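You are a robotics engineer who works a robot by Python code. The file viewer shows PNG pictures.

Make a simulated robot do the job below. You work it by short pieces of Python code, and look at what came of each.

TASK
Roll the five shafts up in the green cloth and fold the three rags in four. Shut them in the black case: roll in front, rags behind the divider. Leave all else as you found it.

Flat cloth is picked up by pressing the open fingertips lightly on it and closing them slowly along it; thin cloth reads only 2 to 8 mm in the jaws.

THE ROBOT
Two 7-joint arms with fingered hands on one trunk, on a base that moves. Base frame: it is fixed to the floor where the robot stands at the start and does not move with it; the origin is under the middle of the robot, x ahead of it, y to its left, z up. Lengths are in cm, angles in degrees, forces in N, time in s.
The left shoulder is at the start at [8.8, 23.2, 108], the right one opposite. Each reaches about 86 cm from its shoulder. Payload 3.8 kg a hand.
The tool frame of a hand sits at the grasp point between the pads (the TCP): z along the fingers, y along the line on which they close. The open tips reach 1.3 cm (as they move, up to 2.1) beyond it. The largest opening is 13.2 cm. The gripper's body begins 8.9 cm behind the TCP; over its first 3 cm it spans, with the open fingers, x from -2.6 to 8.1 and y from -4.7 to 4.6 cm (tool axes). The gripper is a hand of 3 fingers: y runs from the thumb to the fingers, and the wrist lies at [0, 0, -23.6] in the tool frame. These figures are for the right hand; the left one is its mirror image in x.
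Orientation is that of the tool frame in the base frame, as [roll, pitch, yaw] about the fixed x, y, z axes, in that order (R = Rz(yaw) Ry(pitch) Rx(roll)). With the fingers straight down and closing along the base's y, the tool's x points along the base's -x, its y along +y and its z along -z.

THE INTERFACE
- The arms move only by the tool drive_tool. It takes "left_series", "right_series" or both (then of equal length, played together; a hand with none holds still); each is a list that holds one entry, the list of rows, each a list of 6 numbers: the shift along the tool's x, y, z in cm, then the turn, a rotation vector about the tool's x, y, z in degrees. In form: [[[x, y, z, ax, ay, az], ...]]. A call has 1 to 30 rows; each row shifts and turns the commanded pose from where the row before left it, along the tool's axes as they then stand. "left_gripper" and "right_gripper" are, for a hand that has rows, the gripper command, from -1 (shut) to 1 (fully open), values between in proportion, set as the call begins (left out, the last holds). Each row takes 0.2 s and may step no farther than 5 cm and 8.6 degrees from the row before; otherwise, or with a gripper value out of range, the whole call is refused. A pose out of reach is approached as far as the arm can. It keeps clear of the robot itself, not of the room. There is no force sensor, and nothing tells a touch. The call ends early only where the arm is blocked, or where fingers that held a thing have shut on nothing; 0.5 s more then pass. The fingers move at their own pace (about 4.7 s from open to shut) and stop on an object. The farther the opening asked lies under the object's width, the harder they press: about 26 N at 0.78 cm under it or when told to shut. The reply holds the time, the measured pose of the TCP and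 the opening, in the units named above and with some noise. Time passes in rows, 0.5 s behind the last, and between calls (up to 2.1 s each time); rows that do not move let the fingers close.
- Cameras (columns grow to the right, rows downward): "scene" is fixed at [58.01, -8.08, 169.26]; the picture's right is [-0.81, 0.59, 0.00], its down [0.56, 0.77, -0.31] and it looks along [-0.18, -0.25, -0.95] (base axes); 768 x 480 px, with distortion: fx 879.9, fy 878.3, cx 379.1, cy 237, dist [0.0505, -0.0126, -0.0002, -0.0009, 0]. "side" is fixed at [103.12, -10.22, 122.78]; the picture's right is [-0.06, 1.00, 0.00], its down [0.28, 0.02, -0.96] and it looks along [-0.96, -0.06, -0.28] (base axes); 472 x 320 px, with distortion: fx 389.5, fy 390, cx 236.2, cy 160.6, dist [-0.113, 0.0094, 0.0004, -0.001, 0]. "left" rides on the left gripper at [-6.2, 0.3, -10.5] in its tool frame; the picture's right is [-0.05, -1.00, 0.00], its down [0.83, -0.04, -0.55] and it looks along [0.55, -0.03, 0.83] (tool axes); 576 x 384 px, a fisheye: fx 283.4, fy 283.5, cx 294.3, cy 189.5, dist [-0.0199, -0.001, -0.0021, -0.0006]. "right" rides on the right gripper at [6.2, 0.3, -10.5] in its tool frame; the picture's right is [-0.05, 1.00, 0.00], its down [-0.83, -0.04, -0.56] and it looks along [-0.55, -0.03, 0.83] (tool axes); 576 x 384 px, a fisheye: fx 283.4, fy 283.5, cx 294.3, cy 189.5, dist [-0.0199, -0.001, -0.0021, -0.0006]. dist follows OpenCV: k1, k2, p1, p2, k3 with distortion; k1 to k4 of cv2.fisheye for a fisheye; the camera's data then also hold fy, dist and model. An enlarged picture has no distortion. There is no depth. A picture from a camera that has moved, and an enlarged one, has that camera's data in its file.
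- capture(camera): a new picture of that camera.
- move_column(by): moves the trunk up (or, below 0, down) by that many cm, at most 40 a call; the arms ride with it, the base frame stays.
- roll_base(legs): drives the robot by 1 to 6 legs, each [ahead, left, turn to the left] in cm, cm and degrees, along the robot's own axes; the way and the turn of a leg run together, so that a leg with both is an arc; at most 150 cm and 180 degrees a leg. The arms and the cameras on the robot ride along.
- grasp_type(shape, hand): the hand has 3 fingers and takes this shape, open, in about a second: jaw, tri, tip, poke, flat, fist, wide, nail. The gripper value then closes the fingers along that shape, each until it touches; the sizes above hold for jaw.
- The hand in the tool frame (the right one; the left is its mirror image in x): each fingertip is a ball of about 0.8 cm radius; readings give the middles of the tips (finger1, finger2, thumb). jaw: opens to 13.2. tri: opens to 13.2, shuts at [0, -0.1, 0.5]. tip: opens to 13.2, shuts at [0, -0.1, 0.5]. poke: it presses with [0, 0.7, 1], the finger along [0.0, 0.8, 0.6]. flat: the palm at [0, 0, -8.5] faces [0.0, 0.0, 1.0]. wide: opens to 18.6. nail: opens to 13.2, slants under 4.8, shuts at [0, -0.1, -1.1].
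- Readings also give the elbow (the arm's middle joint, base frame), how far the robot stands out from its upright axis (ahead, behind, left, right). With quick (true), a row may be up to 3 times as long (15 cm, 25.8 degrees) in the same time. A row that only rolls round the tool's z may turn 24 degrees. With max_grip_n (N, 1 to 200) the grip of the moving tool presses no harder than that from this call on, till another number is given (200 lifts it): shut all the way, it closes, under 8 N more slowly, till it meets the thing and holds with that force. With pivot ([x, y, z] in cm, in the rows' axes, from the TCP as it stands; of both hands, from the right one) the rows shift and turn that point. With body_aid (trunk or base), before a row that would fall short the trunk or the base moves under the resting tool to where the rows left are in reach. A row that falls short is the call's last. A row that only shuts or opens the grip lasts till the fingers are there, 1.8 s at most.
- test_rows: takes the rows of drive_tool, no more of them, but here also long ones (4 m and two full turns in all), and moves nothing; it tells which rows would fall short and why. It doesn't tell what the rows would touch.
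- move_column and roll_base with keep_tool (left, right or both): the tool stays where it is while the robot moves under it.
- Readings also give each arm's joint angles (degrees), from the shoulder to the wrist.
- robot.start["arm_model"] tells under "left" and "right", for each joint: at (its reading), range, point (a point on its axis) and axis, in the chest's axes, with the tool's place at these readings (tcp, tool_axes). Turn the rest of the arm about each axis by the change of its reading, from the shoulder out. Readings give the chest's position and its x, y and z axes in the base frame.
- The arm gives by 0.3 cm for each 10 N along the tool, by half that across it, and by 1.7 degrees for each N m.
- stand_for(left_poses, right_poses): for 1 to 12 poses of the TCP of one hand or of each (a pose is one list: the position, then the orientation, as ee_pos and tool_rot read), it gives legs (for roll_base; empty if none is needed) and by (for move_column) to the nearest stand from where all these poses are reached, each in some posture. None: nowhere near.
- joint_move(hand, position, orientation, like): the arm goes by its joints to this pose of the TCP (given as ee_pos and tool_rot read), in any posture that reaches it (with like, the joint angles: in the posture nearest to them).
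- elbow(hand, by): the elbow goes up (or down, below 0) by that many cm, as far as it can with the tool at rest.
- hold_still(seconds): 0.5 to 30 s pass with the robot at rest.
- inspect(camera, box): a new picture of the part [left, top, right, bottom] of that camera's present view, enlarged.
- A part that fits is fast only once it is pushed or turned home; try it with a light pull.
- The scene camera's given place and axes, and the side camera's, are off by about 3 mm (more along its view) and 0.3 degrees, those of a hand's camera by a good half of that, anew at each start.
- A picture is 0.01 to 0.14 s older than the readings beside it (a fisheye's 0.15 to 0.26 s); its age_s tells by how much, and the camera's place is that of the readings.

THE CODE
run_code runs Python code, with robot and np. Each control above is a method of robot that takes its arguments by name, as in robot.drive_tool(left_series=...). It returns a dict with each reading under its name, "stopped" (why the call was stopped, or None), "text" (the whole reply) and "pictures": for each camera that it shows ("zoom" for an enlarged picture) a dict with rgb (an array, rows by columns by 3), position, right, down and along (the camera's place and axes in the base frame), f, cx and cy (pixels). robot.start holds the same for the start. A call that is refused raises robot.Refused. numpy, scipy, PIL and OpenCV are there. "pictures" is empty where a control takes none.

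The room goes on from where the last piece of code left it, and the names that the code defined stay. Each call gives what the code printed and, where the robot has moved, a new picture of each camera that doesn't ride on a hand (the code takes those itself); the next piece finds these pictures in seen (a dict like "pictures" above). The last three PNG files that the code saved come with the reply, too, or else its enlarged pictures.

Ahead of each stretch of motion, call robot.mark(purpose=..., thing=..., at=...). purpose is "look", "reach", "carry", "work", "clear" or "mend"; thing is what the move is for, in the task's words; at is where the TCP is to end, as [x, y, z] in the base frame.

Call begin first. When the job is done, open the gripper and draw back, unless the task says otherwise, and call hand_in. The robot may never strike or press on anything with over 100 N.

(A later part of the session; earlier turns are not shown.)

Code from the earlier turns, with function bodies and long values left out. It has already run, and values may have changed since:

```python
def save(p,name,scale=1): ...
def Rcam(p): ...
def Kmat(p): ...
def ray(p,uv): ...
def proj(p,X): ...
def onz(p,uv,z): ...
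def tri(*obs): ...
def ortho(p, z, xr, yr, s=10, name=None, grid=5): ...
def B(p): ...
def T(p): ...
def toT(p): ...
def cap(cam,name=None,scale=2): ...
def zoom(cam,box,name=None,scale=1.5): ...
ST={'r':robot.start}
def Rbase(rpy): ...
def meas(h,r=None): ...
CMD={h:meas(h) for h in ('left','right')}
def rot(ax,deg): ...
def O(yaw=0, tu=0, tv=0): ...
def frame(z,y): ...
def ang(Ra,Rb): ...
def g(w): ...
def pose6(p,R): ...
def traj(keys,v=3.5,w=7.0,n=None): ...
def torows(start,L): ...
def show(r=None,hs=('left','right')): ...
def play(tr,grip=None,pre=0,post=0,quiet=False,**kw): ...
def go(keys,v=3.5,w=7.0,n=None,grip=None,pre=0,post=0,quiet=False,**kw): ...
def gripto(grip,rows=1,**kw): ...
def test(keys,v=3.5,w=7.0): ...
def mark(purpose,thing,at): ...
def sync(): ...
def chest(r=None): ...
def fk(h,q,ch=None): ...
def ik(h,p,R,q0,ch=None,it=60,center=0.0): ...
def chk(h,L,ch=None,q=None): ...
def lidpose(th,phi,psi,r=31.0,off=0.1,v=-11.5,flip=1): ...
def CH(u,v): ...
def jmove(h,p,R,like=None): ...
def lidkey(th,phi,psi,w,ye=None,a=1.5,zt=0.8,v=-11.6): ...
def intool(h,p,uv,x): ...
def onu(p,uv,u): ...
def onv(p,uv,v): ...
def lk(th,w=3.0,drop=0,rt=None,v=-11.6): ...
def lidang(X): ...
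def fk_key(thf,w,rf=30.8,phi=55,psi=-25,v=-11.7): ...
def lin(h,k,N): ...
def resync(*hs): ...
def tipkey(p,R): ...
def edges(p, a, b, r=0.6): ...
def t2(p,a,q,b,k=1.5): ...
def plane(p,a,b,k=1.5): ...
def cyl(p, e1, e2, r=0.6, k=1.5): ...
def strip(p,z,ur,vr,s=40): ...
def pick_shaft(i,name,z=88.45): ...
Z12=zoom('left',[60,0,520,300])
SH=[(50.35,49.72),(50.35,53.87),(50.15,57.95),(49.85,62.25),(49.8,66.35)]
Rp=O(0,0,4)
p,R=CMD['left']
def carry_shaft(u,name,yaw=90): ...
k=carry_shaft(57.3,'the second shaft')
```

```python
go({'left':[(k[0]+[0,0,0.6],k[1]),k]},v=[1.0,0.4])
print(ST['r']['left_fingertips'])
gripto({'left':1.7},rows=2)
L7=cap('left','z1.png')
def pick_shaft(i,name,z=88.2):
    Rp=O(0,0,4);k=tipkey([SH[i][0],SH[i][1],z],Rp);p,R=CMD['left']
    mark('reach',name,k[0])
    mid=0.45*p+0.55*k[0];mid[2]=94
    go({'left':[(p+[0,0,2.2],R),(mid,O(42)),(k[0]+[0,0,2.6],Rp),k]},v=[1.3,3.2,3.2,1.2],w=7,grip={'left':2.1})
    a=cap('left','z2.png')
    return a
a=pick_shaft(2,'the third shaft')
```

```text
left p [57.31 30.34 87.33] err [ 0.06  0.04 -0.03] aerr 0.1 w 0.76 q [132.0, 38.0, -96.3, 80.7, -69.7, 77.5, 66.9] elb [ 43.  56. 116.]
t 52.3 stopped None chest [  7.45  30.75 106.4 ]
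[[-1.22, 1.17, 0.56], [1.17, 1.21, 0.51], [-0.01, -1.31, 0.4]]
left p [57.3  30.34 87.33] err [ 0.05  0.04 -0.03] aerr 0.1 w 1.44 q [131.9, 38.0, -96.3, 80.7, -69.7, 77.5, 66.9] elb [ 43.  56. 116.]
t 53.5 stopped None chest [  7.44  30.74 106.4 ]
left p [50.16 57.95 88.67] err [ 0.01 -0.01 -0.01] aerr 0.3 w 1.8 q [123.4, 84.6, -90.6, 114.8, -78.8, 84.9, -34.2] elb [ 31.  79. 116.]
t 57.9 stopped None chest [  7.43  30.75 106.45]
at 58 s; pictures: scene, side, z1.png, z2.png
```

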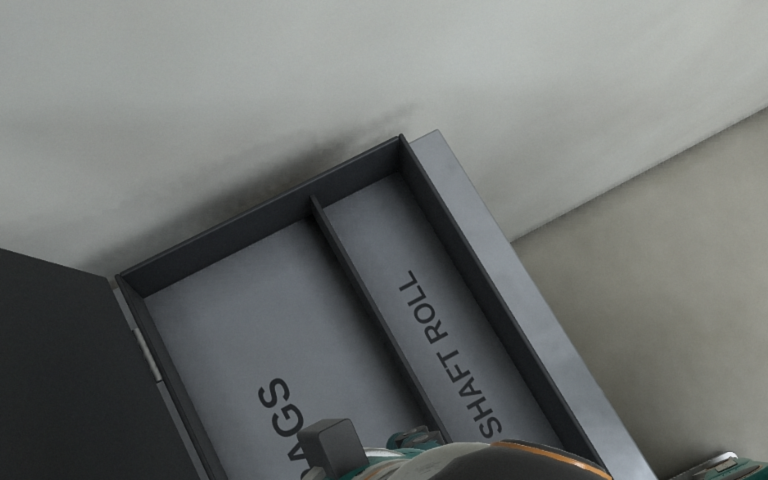

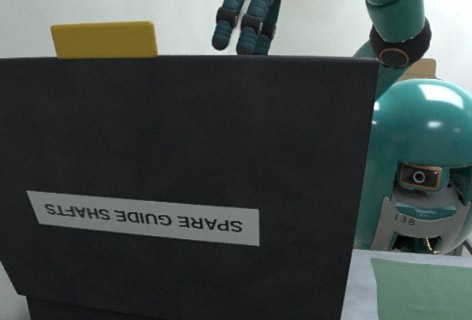

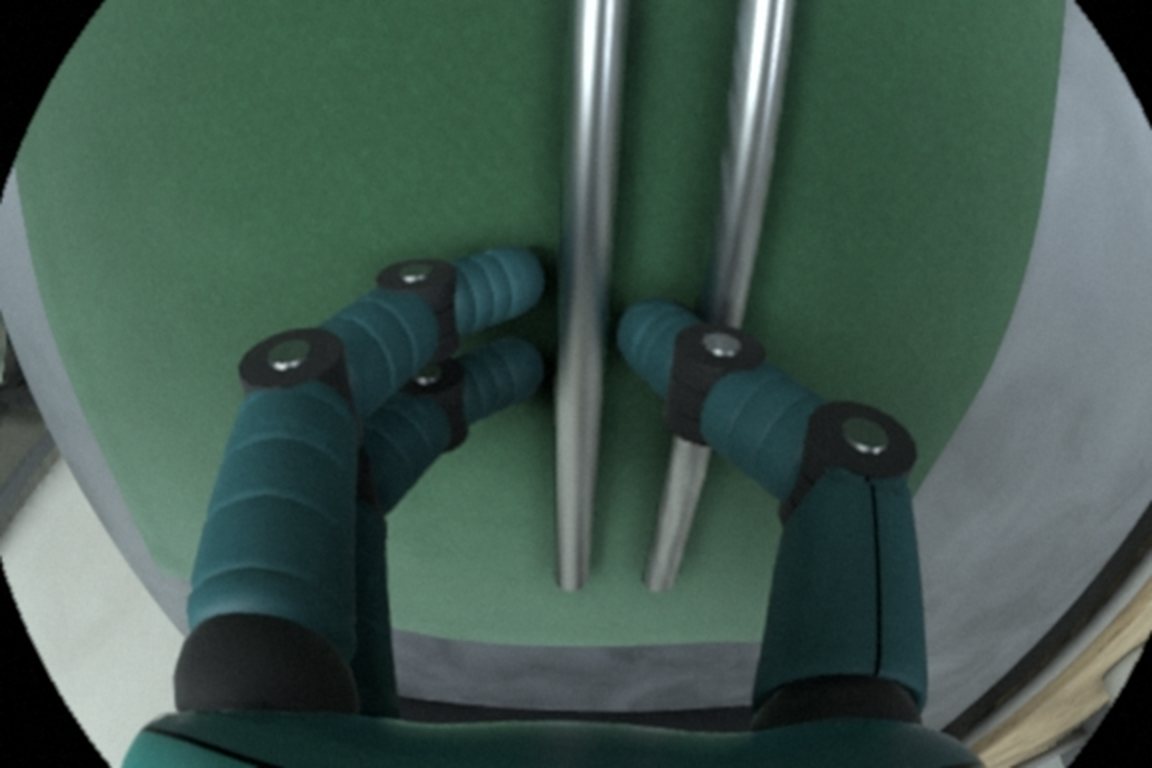

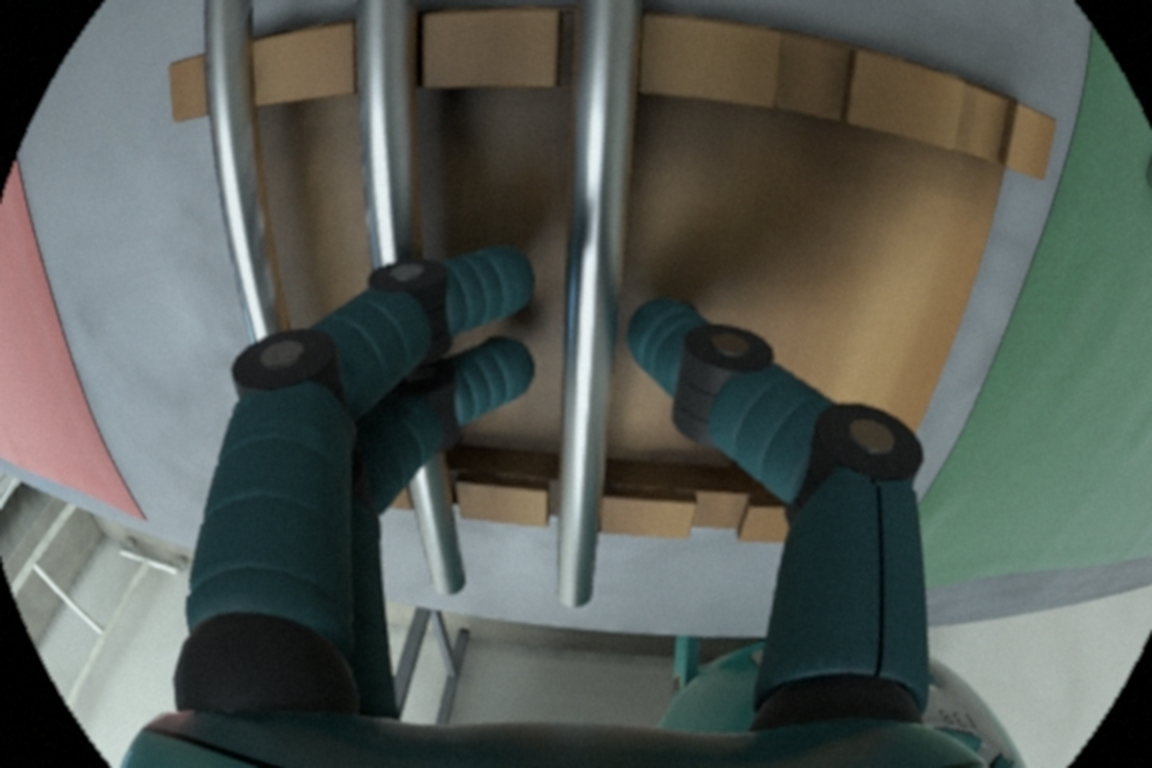

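```python
def lift_carry(u,name,yaw=90):
    gripto({'left':0.4},rows=3,max_grip_n=5)
    print(ST['r']['left_fingertips'])
    k=tipkey([u,30.3,86.88],O(yaw));p,R=CMD['left']
    mark('carry',name,k[0])
    mid=0.5*p+0.5*k[0];mid[2]=93
    go({'left':[(p+[0,-0.1,2.0],R),(mid,O(42)),(k[0]+[0,0,2.3],k[1])]},v=[0.7,2.6,2.6],w=6)
    L=cap('left','z1.png');Z=zoom('left',[60,0,520,300])
    ortho(Z,86.6,(46,70),(12,46),28,'z2.png',grid=1)
    return k
k=lift_carry(54.1,'the third shaft')
```

```text
left p [50.13 57.98 88.65] err [-0.02  0.01 -0.03] aerr 0.3 w 0.97 q [123.3, 84.6, -90.6, 114.9, -78.8, 84.8, -34.2] elb [ 31.  79. 116.]
t 59.0 stopped None chest [  7.43  30.75 106.45]
[[-1.13, 1.23, 0.45], [1.2, 1.18, 0.49], [-0.05, -1.26, 0.35]]
left p [54.09 30.25 89.64] err [ 0.04 -0.05 -0.02] aerr 0.1 w 0.94 q [133.9, 41.0, -94.0, 88.6, -69.6, 78.8, 72.6] elb [ 43.  57. 118.]
t 63.0 stopped None chest [  7.44  30.75 106.5 ]
at 63 s; pictures: scene, side, z1.png, z2.png
```

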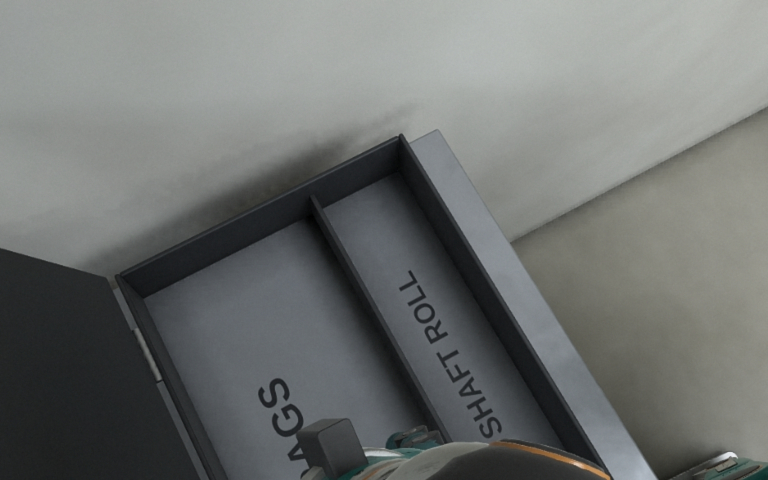

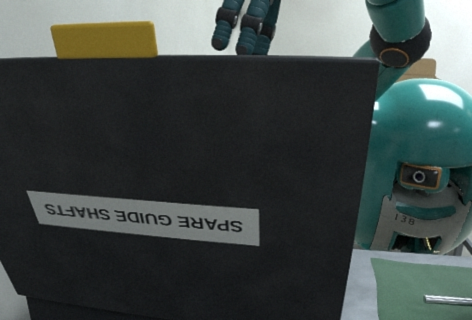

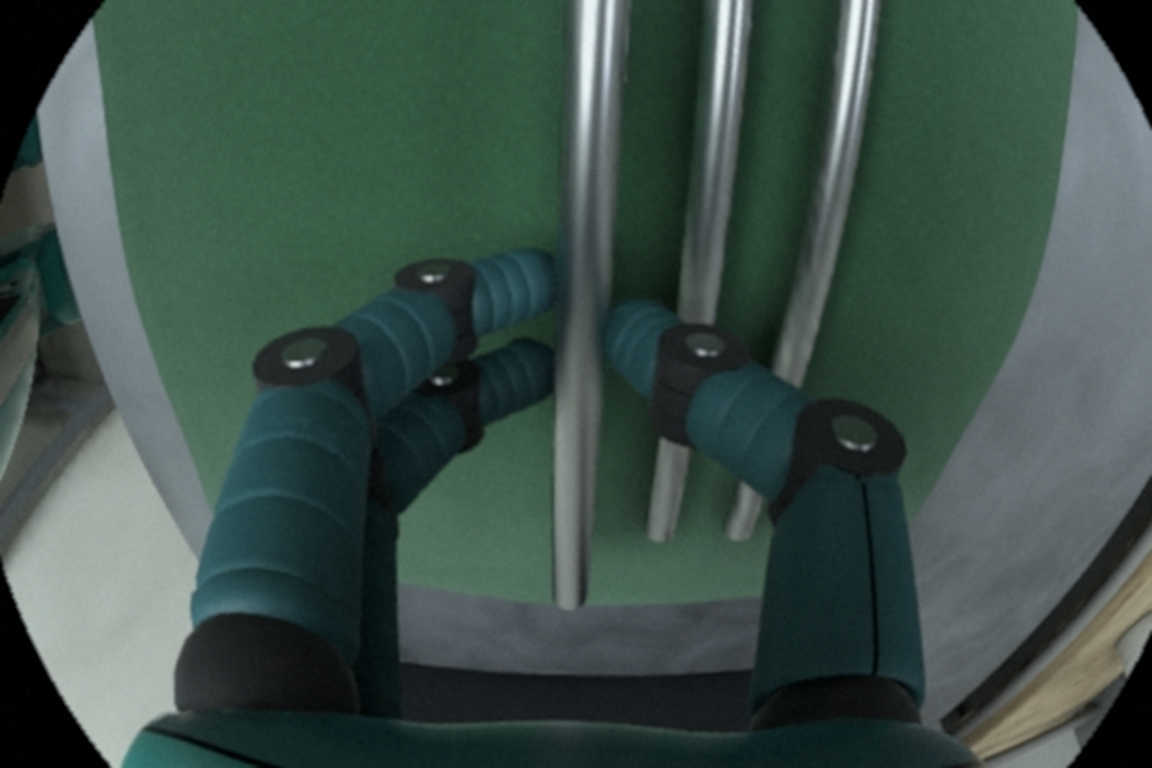

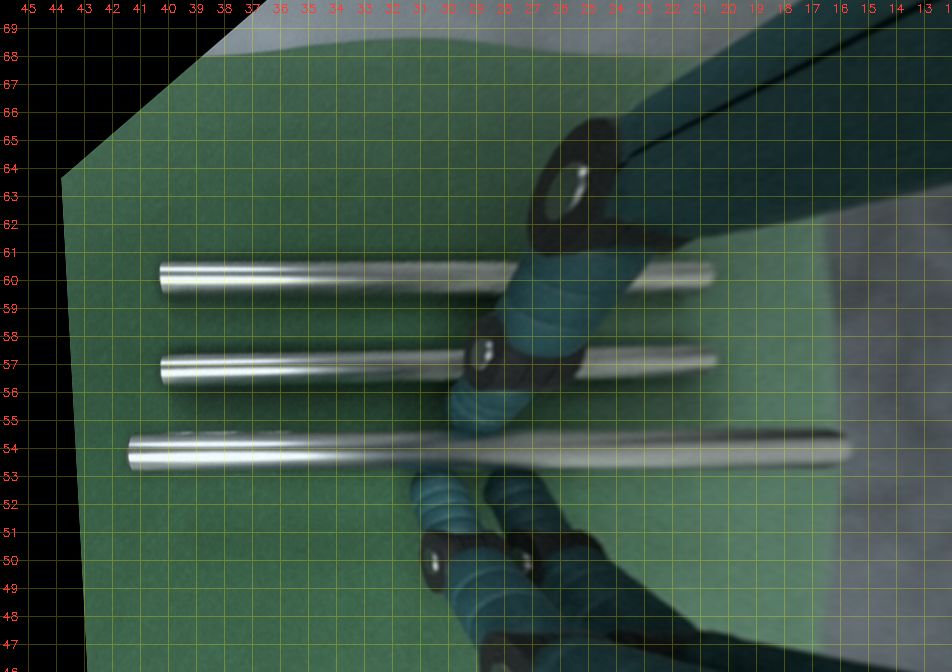

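```python
def set_push(k,du):
    go({'left':[(k[0]+[0,0,0.5],k[1]),(k[0]+[0.5,0,0.03],k[1]),(k[0]+[du,0,0],k[1])]},v=[1.0,0.4,0.35])
    print(ST['r']['left_fingertips'])
    gripto({'left':1.7},rows=2)
    L=cap('left','z1.png');Z=zoom('left',[60,0,520,300])
    ortho(Z,86.6,(46,70),(12,46),28,'z2.png',grid=1)
set_push(k,2.3)
```

```text
left p [56.38 30.23 87.33] err [ 0.03 -0.07 -0.03] aerr 0.1 w 0.94 q [132.1, 38.7, -95.9, 83.2, -70.2, 77.1, 68.7] elb [ 43.  57. 117.]
t 65.1 stopped None chest [  7.44  30.73 106.39]
[[-1.13, 1.23, 0.45], [1.2, 1.18, 0.49], [-0.05, -1.26, 0.35]]
left p [56.34 30.25 87.38] err [-0.01 -0.05  0.02] aerr 0.1 w 1.62 q [132.1, 38.8, -95.9, 83.3, -70.2, 77.2, 68.7] elb [ 43.  57. 117.]
t 66.4 stopped None chest [  7.43  30.73 106.39]
at 67 s; pictures: scene, side, z1.png, z2.png
```

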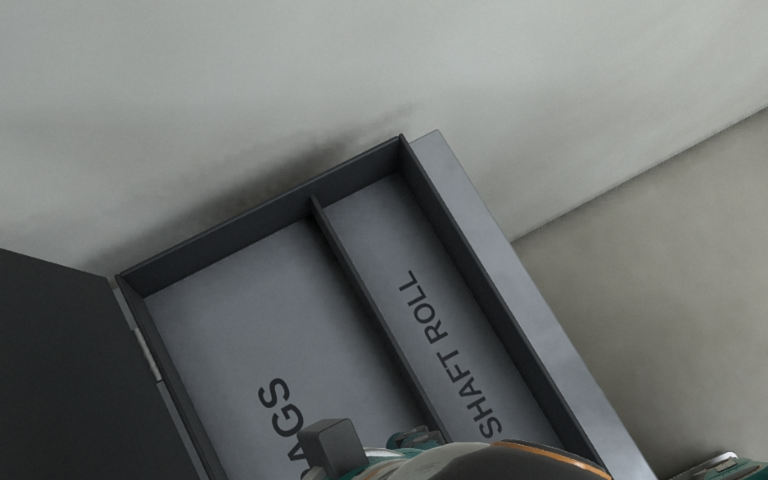

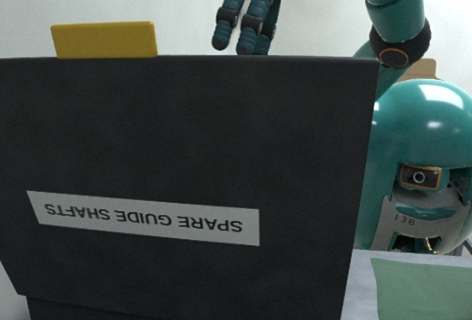

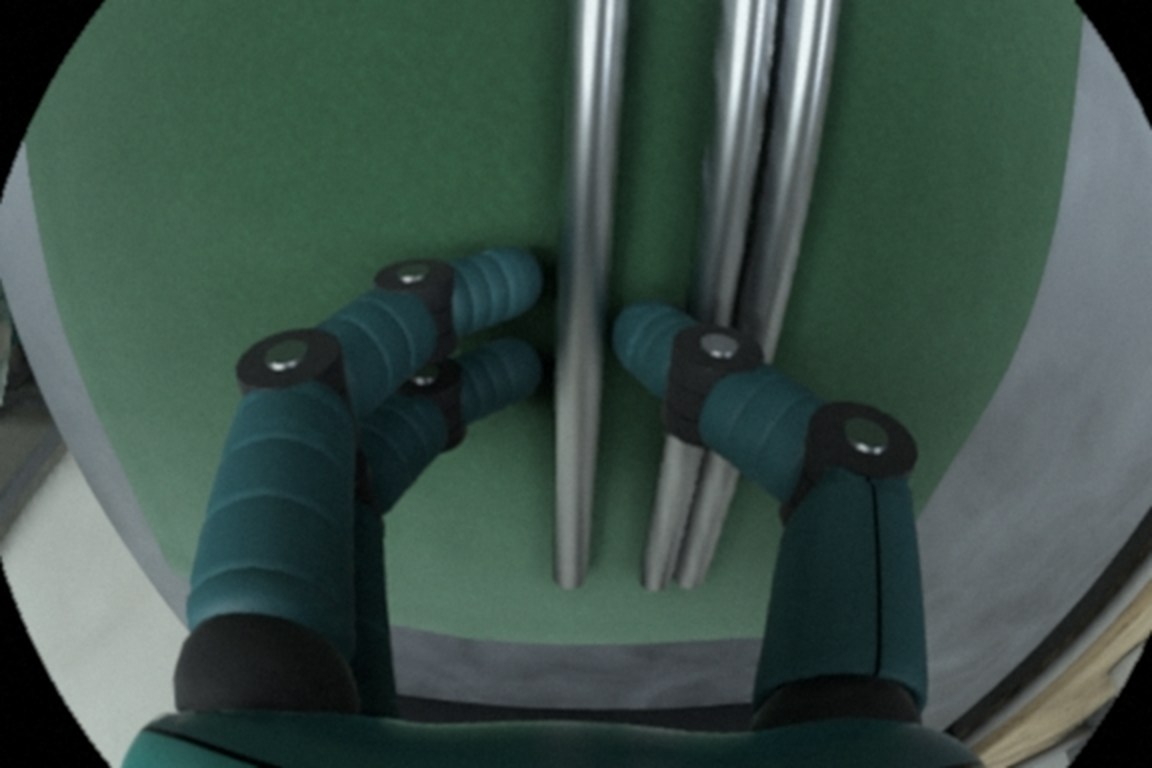

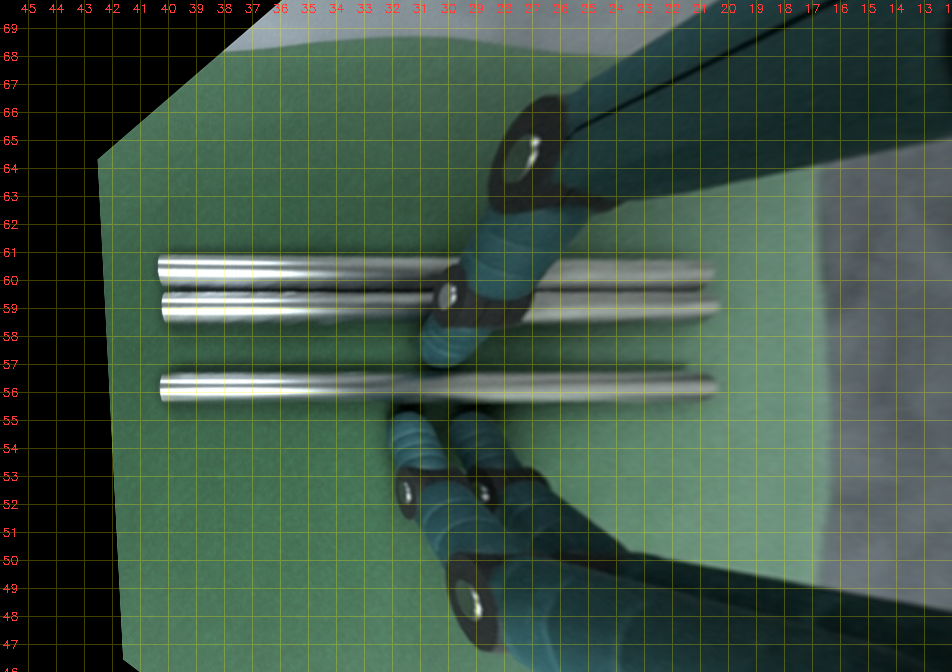

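```python
a=pick_shaft(3,'the fourth shaft')
```

```text
left p [49.85 62.26 88.66] err [-0.   -0.01 -0.02] aerr 0.2 w 1.91 q [121.5, 90.8, -90.0, 114.6, -79.3, 85.2, -41.1] elb [ 28.  81. 116.]
t 70.8 stopped None chest [  7.44  30.73 106.35]
at 71 s; pictures: scene, side, z2.png
```

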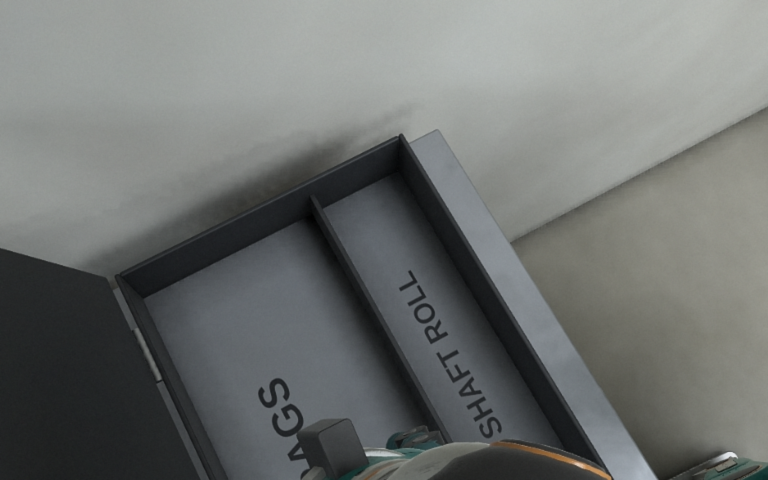

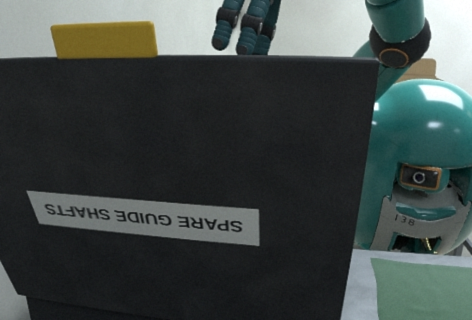

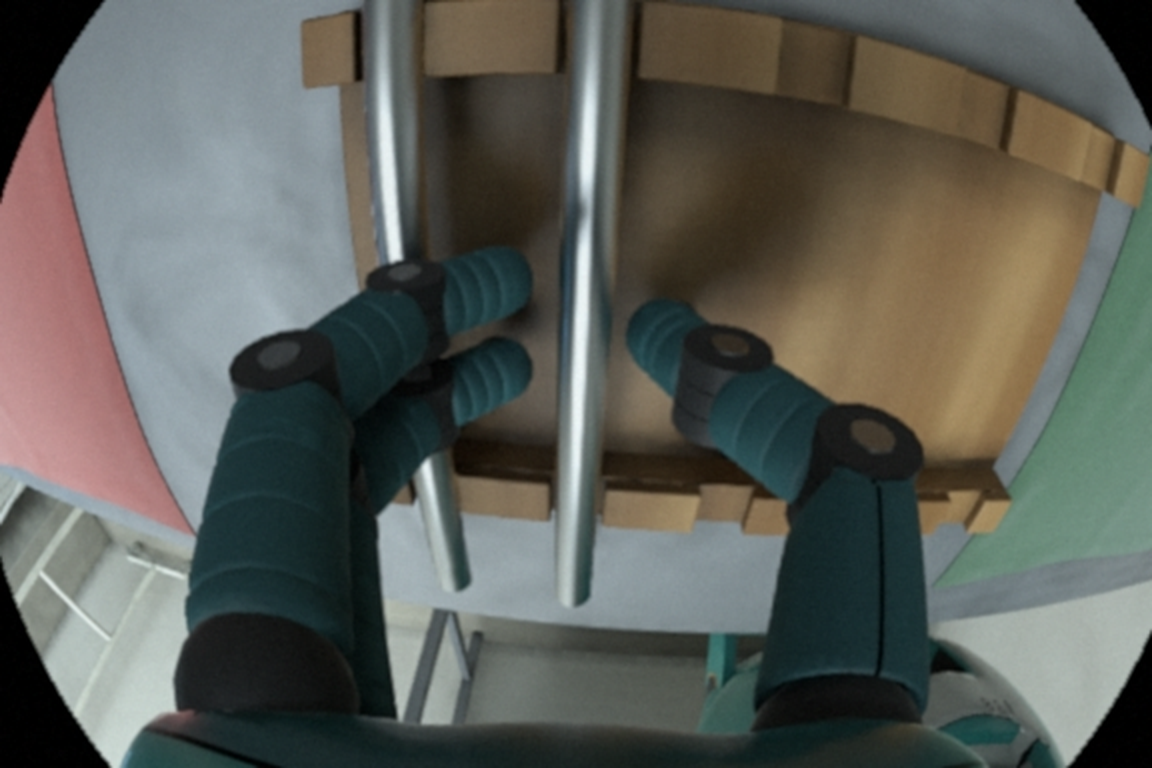

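```python
k=lift_carry(53.2,'the fourth shaft',yaw=90.5)
set_push(k,2.0)
```

```text
left p [49.85 62.27 88.67] err [-0.    0.   -0.01] aerr 0.1 w 0.9 q [121.6, 90.8, -90.0, 114.6, -79.3, 85.2, -41.0] elb [ 28.  81. 116.]
t 71.9 stopped None chest [  7.45  30.75 106.35]
[[-1.22, 1.16, 0.54], [1.18, 1.16, 0.46], [0.0, -1.32, 0.38]]
left p [53.15 30.26 89.59] err [-0.   -0.04 -0.07] aerr 0.1 w 0.86 q [134.2, 41.5, -93.8, 90.9, -69.8, 78.6, 74.7] elb [ 43.  58. 118.]
t 76.0 stopped None chest [  7.43  30.73 106.44]
left p [55.15 30.32 87.33] err [ 0.    0.02 -0.03] aerr 0.2 w 0.86 q [132.4, 39.7, -95.8, 86.5, -70.5, 76.7, 71.3] elb [ 43.  57. 117.]
t 77.8 stopped None chest [  7.44  30.73 106.38]
[[-1.22, 1.16, 0.54], [1.18, 1.16, 0.46], [0.0, -1.32, 0.38]]
left p [55.11 30.28 87.41] err [-0.04 -0.02  0.05] aerr 0.2 w 1.58 q [132.5, 39.7, -95.8, 86.6, -70.5, 76.7, 71.4] elb [ 43.  57. 117.]
t 79.1 stopped None chest [  7.43  30.73 106.38]
at 79 s; pictures: scene, side, z1.png, z2.png
```

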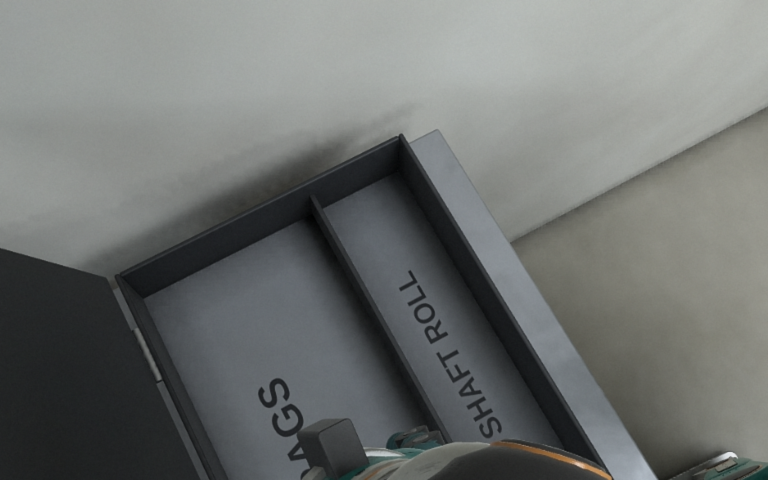

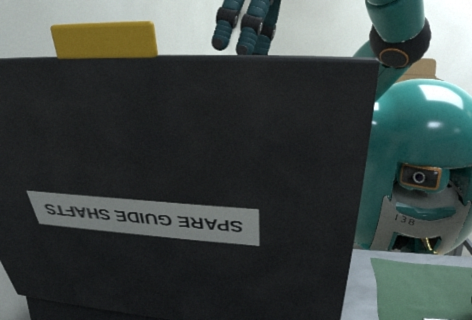

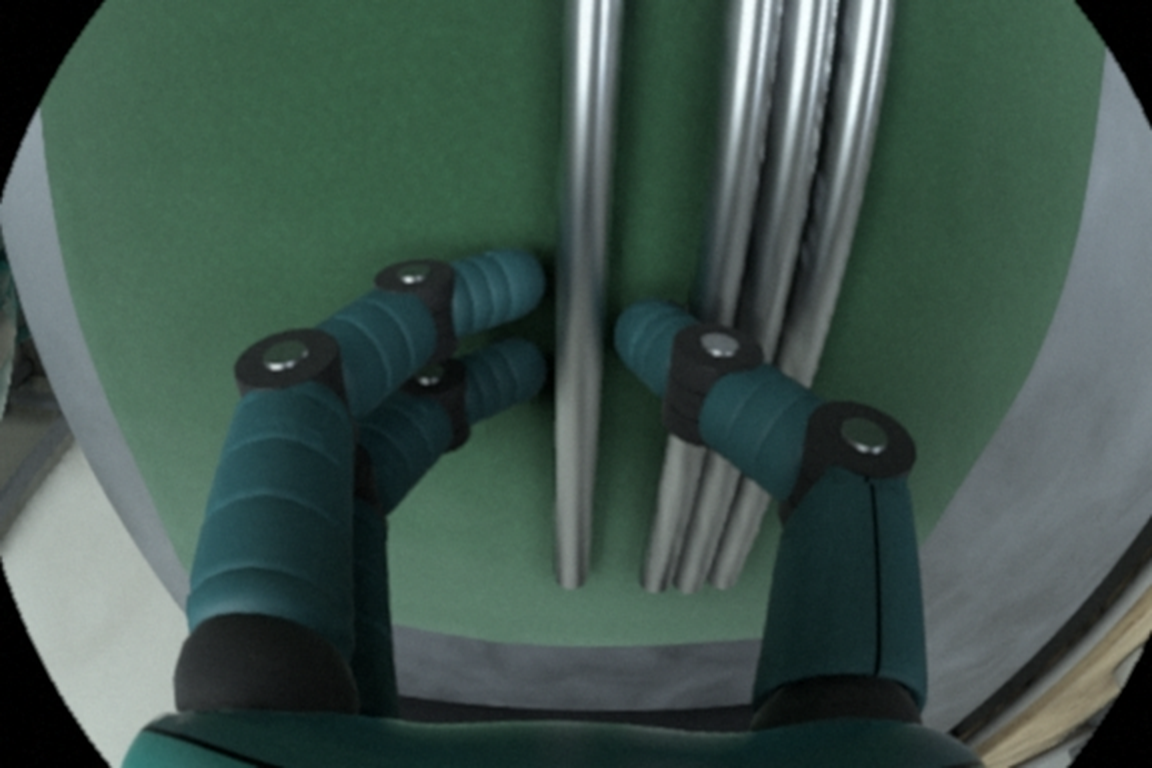

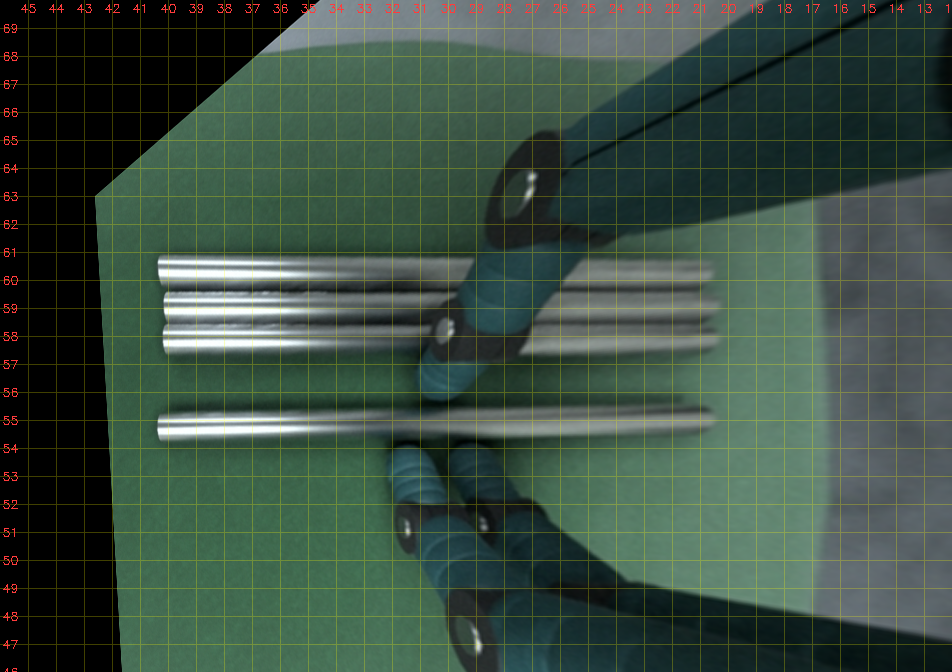

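```python
a=pick_shaft(4,'the fifth shaft')
Z13=zoom('left',[0,0,300,380])
ortho(Z13,85.9,(28,72),(62,115),16,'z3.png');
```

```text
left p [49.78 66.37 88.69] err [-0.02 -0.    0.01] aerr 0.3 w 2.12 q [120.0, 95.5, -90.1, 112.7, -79.9, 85.3, -47.5] elb [ 26.  82. 116.]
t 83.5 stopped None chest [  7.43  30.74 106.41]
at 84 s; pictures: scene, side, z2.png, z3.png
```

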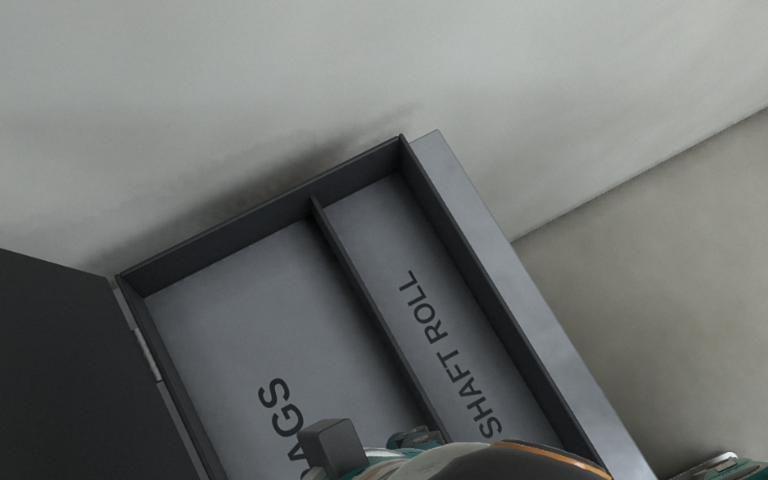

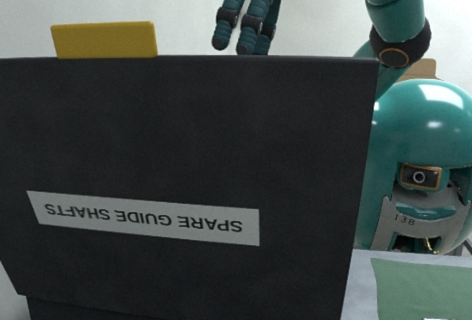

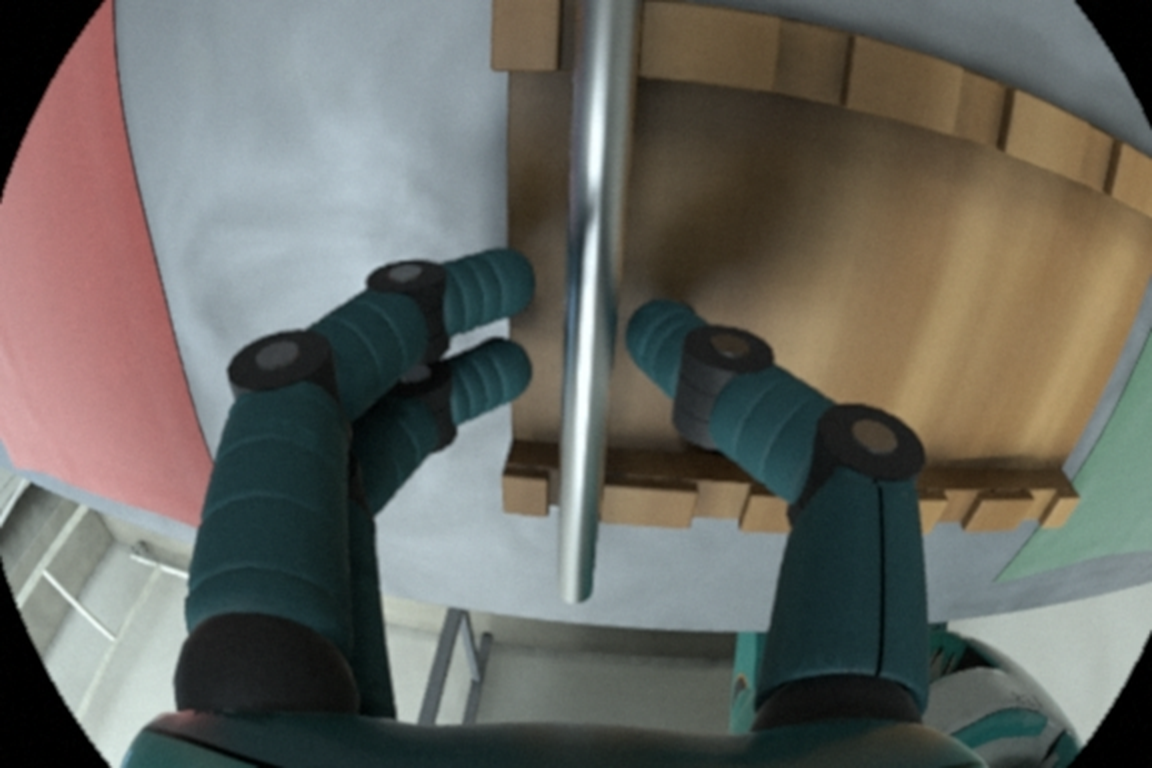

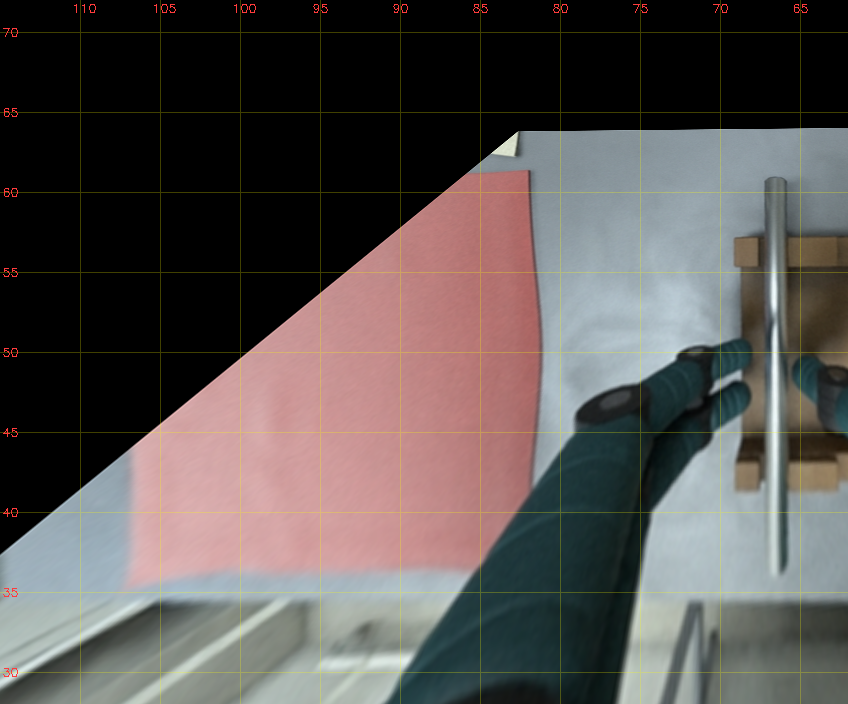

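```python
k=lift_carry(52.0,'the fifth shaft',yaw=90.7)
set_push(k,2.05)
```

```text
left p [49.8  66.36 88.67] err [ 0.   -0.01 -0.01] aerr 0.3 w 1.08 q [120.0, 95.5, -90.1, 112.7, -79.9, 85.2, -47.5] elb [ 26.  82. 116.]
t 84.9 stopped None chest [  7.44  30.74 106.41]
[[-1.24, 1.17, 0.34], [1.16, 1.19, 0.52], [0.03, -1.29, 0.46]]
left p [52.   30.22 89.67] err [ 0.05 -0.08  0.01] aerr 0.4 w 1.04 q [134.6, 42.1, -93.5, 93.5, -69.8, 78.4, 76.8] elb [ 42.  58. 118.]
t 89.1 stopped None chest [  7.45  30.73 106.38]
left p [54.01 30.33 87.38] err [0.01 0.03 0.02] aerr 0.2 w 1.04 q [131.9, 40.5, -94.4, 89.5, -71.7, 77.2, 74.3] elb [ 43.  58. 117.]
t 91.0 stopped None chest [  7.45  30.74 106.38]
[[-1.13, 1.22, 0.41], [1.16, 1.19, 0.52], [0.03, -1.29, 0.46]]
left p [54.   30.33 87.39] err [0.   0.03 0.03] aerr 0.2 w 1.66 q [131.9, 40.6, -94.4, 89.5, -71.7, 77.1, 74.3] elb [ 43.  58. 117.]
t 92.4 stopped None chest [  7.43  30.73 106.38]
at 93 s; pictures: scene, side, z1.png, z2.png
```

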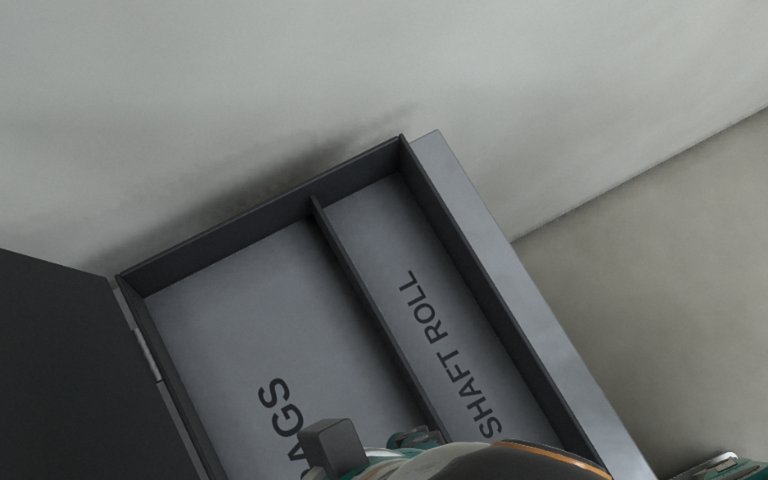

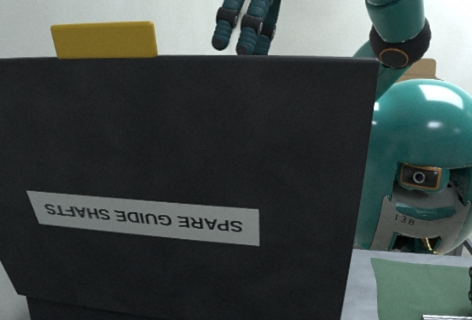

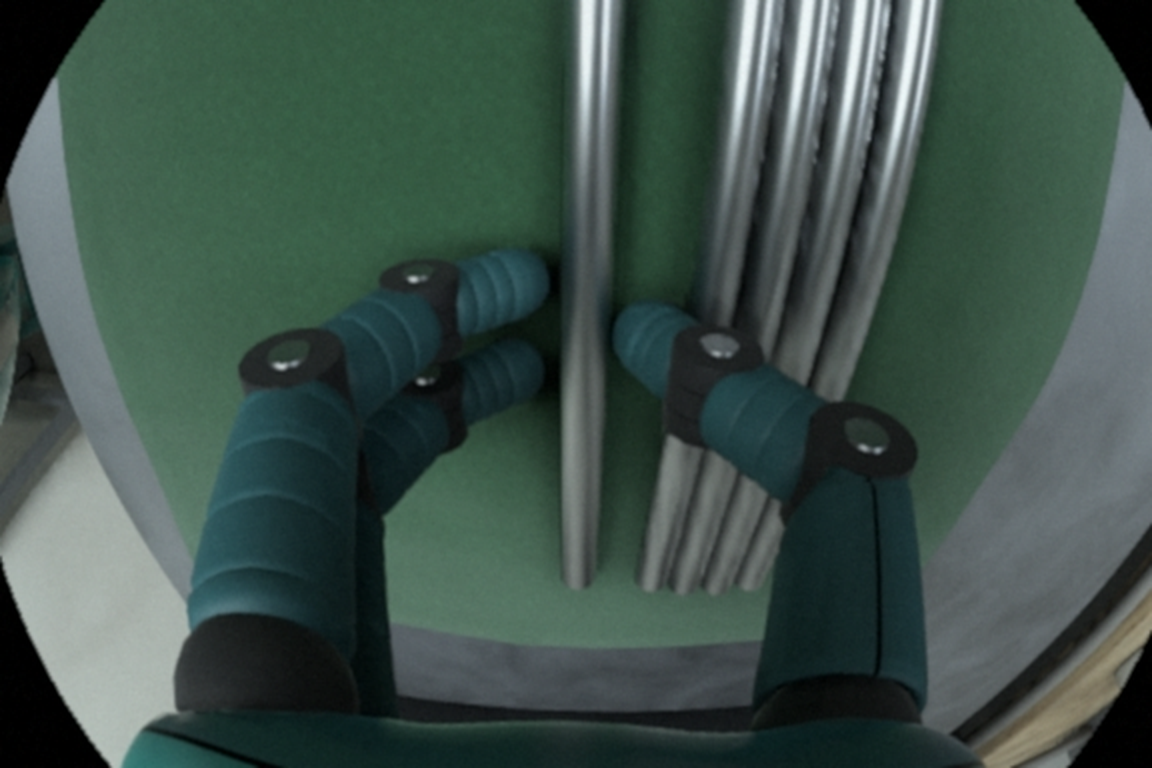

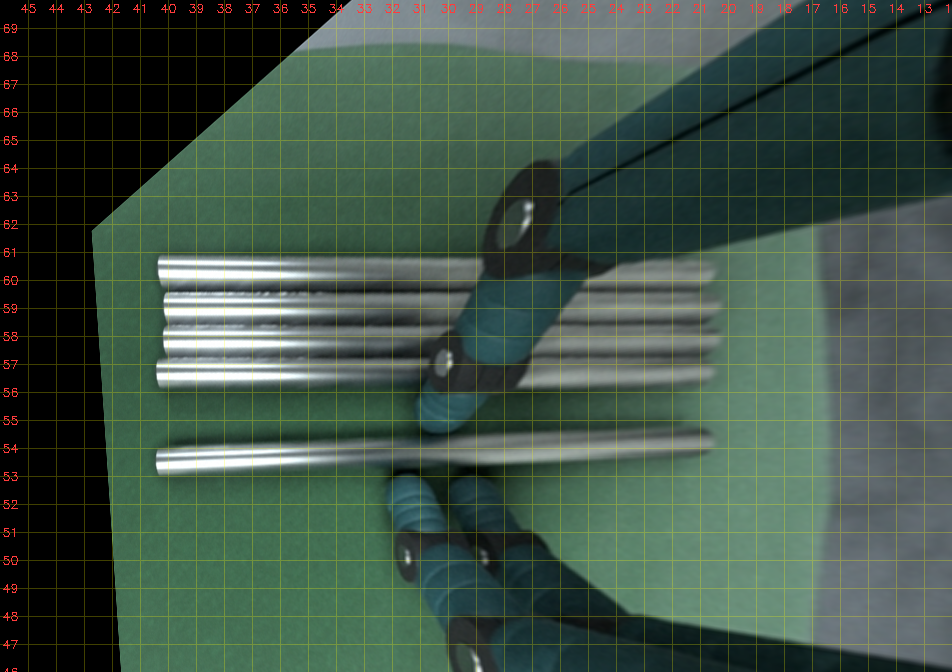

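```python
FT=np.array([0,1.62,0.47])
p,R=CMD['left'];f0=p+R@FT;print(f0)
def ptkey(X,R,off): return np.array(X,float)-R@np.array(off,float),R
R1_=O(90.5,23)
mark('work','the fifth shaft',[55.5,30.3,88])
go({'left':[ptkey(f0+[0.05,0,0.05],R1_,FT),ptkey([54.35,30.3,86.93],R1_,FT)]},v=0.45,w=6.5)
L=cap('left','z1.png')
```

```text
[52.38 30.28 86.89]
left p [55.68 30.27 87.94] err [ 0.02 -0.05 -0.06] aerr 0.2 w 1.87 q [138.4, 42.5, -101.1, 106.6, -95.1, 68.2, 95.9] elb [ 42.  58. 120.]
t 94.6 stopped None chest [  7.45  30.74 106.36]
at 95 s; pictures: scene, side, z1.png
```

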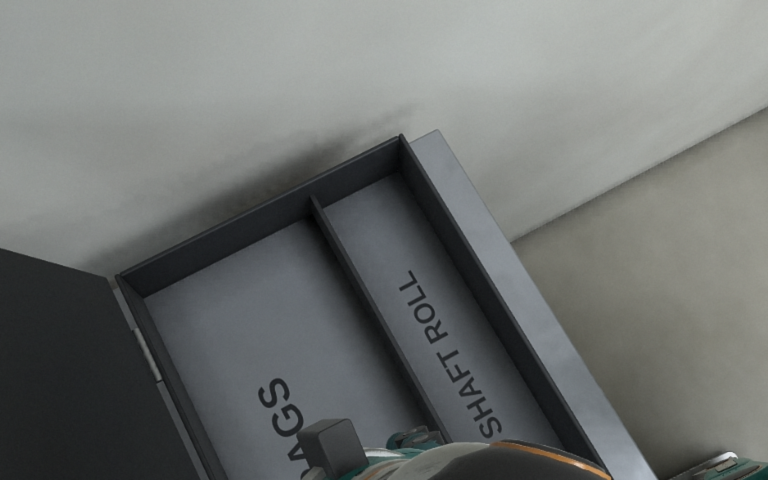

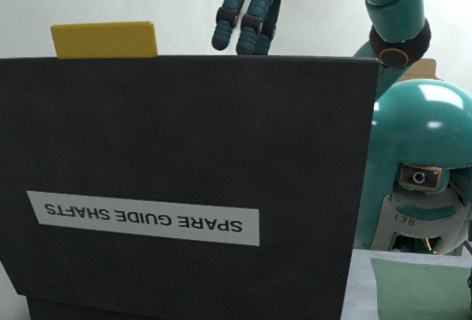

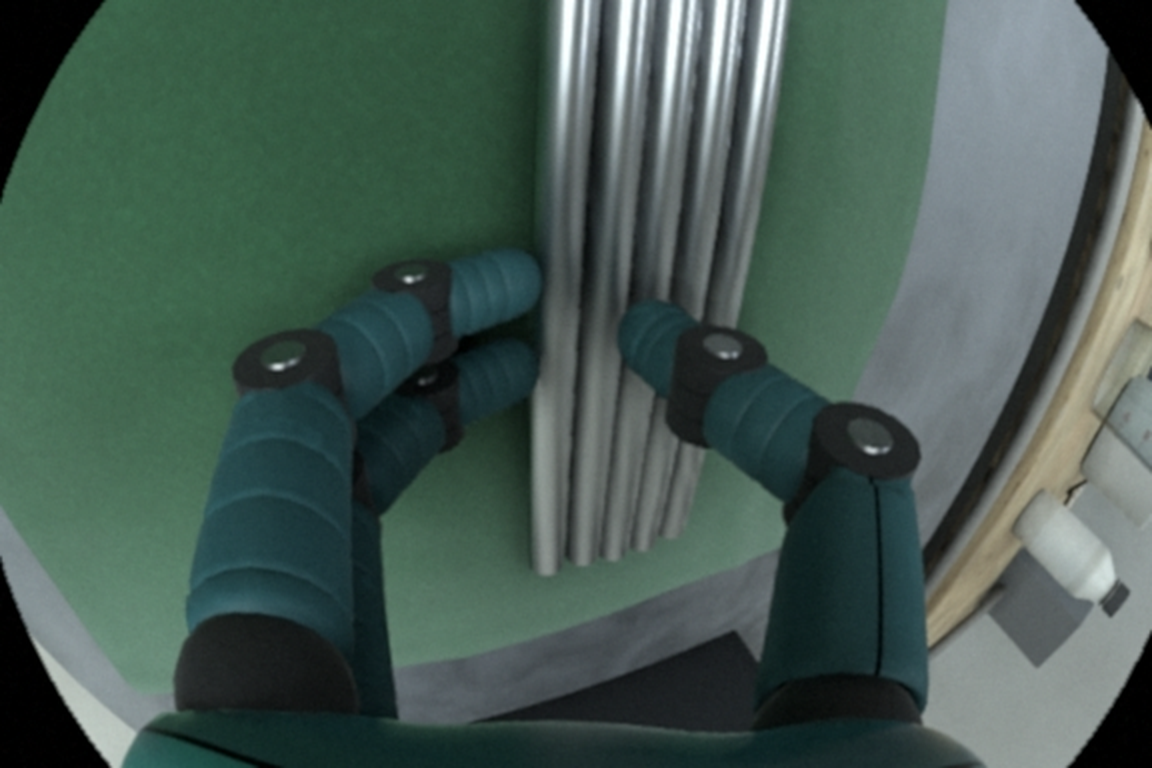

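```python
p,R=CMD['left']
mark('reach','the far edge of the green cloth',[68,39.5,87])
go({'left':[(p+[-0.3,0,2.5],R),([62,36,93],O(90,12)),([67.5,39.8,92],O(90))]},v=[1.2,2.5,2.5],grip={'left':3.6})
q1,e,el=ik('right',np.array([64,19,100.]),O(90),[123,40,-89,65,-75,85,48]);print(q1,e,el)
q0=np.array(ST['r']['right_joint angles'])
for s in np.linspace(0,1,7):
    p,R,pts,_=fk('right',q0+(q1-q0)*s);print(round(s,2),'tcp',p.round(0),'z',R[:,2],'elb',pts[3].round(0),'wr',pts[5].round(0))
L=cap('left','z1.png')
```

```text
left p [67.55 39.77 91.96] err [ 0.05 -0.03 -0.04] aerr 0.3 w 3.71 q [130.3, 39.7, -94.9, 54.7, -68.1, 87.6, 40.9] elb [ 43.  57. 116.]
t 97.0 stopped None chest [  7.44  30.74 106.37]
[134.01  48.07 -85.91  64.36 -70.66  97.27  45.49] 0.0021264001648912084 [ 41.4   -0.01 118.89]
0.0 tcp [ 62.  -4. 122.] z [ 0.25 -0.26 -0.93] elb [ 38.  16. 125.] wr [ 56.   2. 144.]
0.17 tcp [ 45. -16. 136.] z [-0.18 -0.74 -0.65] elb [ 38.  14. 126.] wr [ 49.   2. 151.]
0.33 tcp [ 27.  -8. 148.] z [-0.74 -0.61 -0.28] elb [ 39.  11. 125.] wr [ 44.   7. 154.]
0.5 tcp [ 21.  14. 150.] z [-0.99 -0.01 -0.15] elb [ 40.   9. 125.] wr [ 44.  14. 154.]
0.67 tcp [ 31.  34. 139.] z [-0.76  0.53 -0.38] elb [ 40.   6. 123.] wr [ 49.  21. 148.]
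0.83 tcp [ 50.  36. 119.] z [-0.3   0.54 -0.79] elb [ 41.   4. 121.] wr [ 57.  23. 137.]
1.0 tcp [ 64.  19. 100.] z [-0. -0. -1.] elb [ 41.  -0. 119.] wr [ 64.  19. 124.]
at 97 s; pictures: scene, side, z1.png
```

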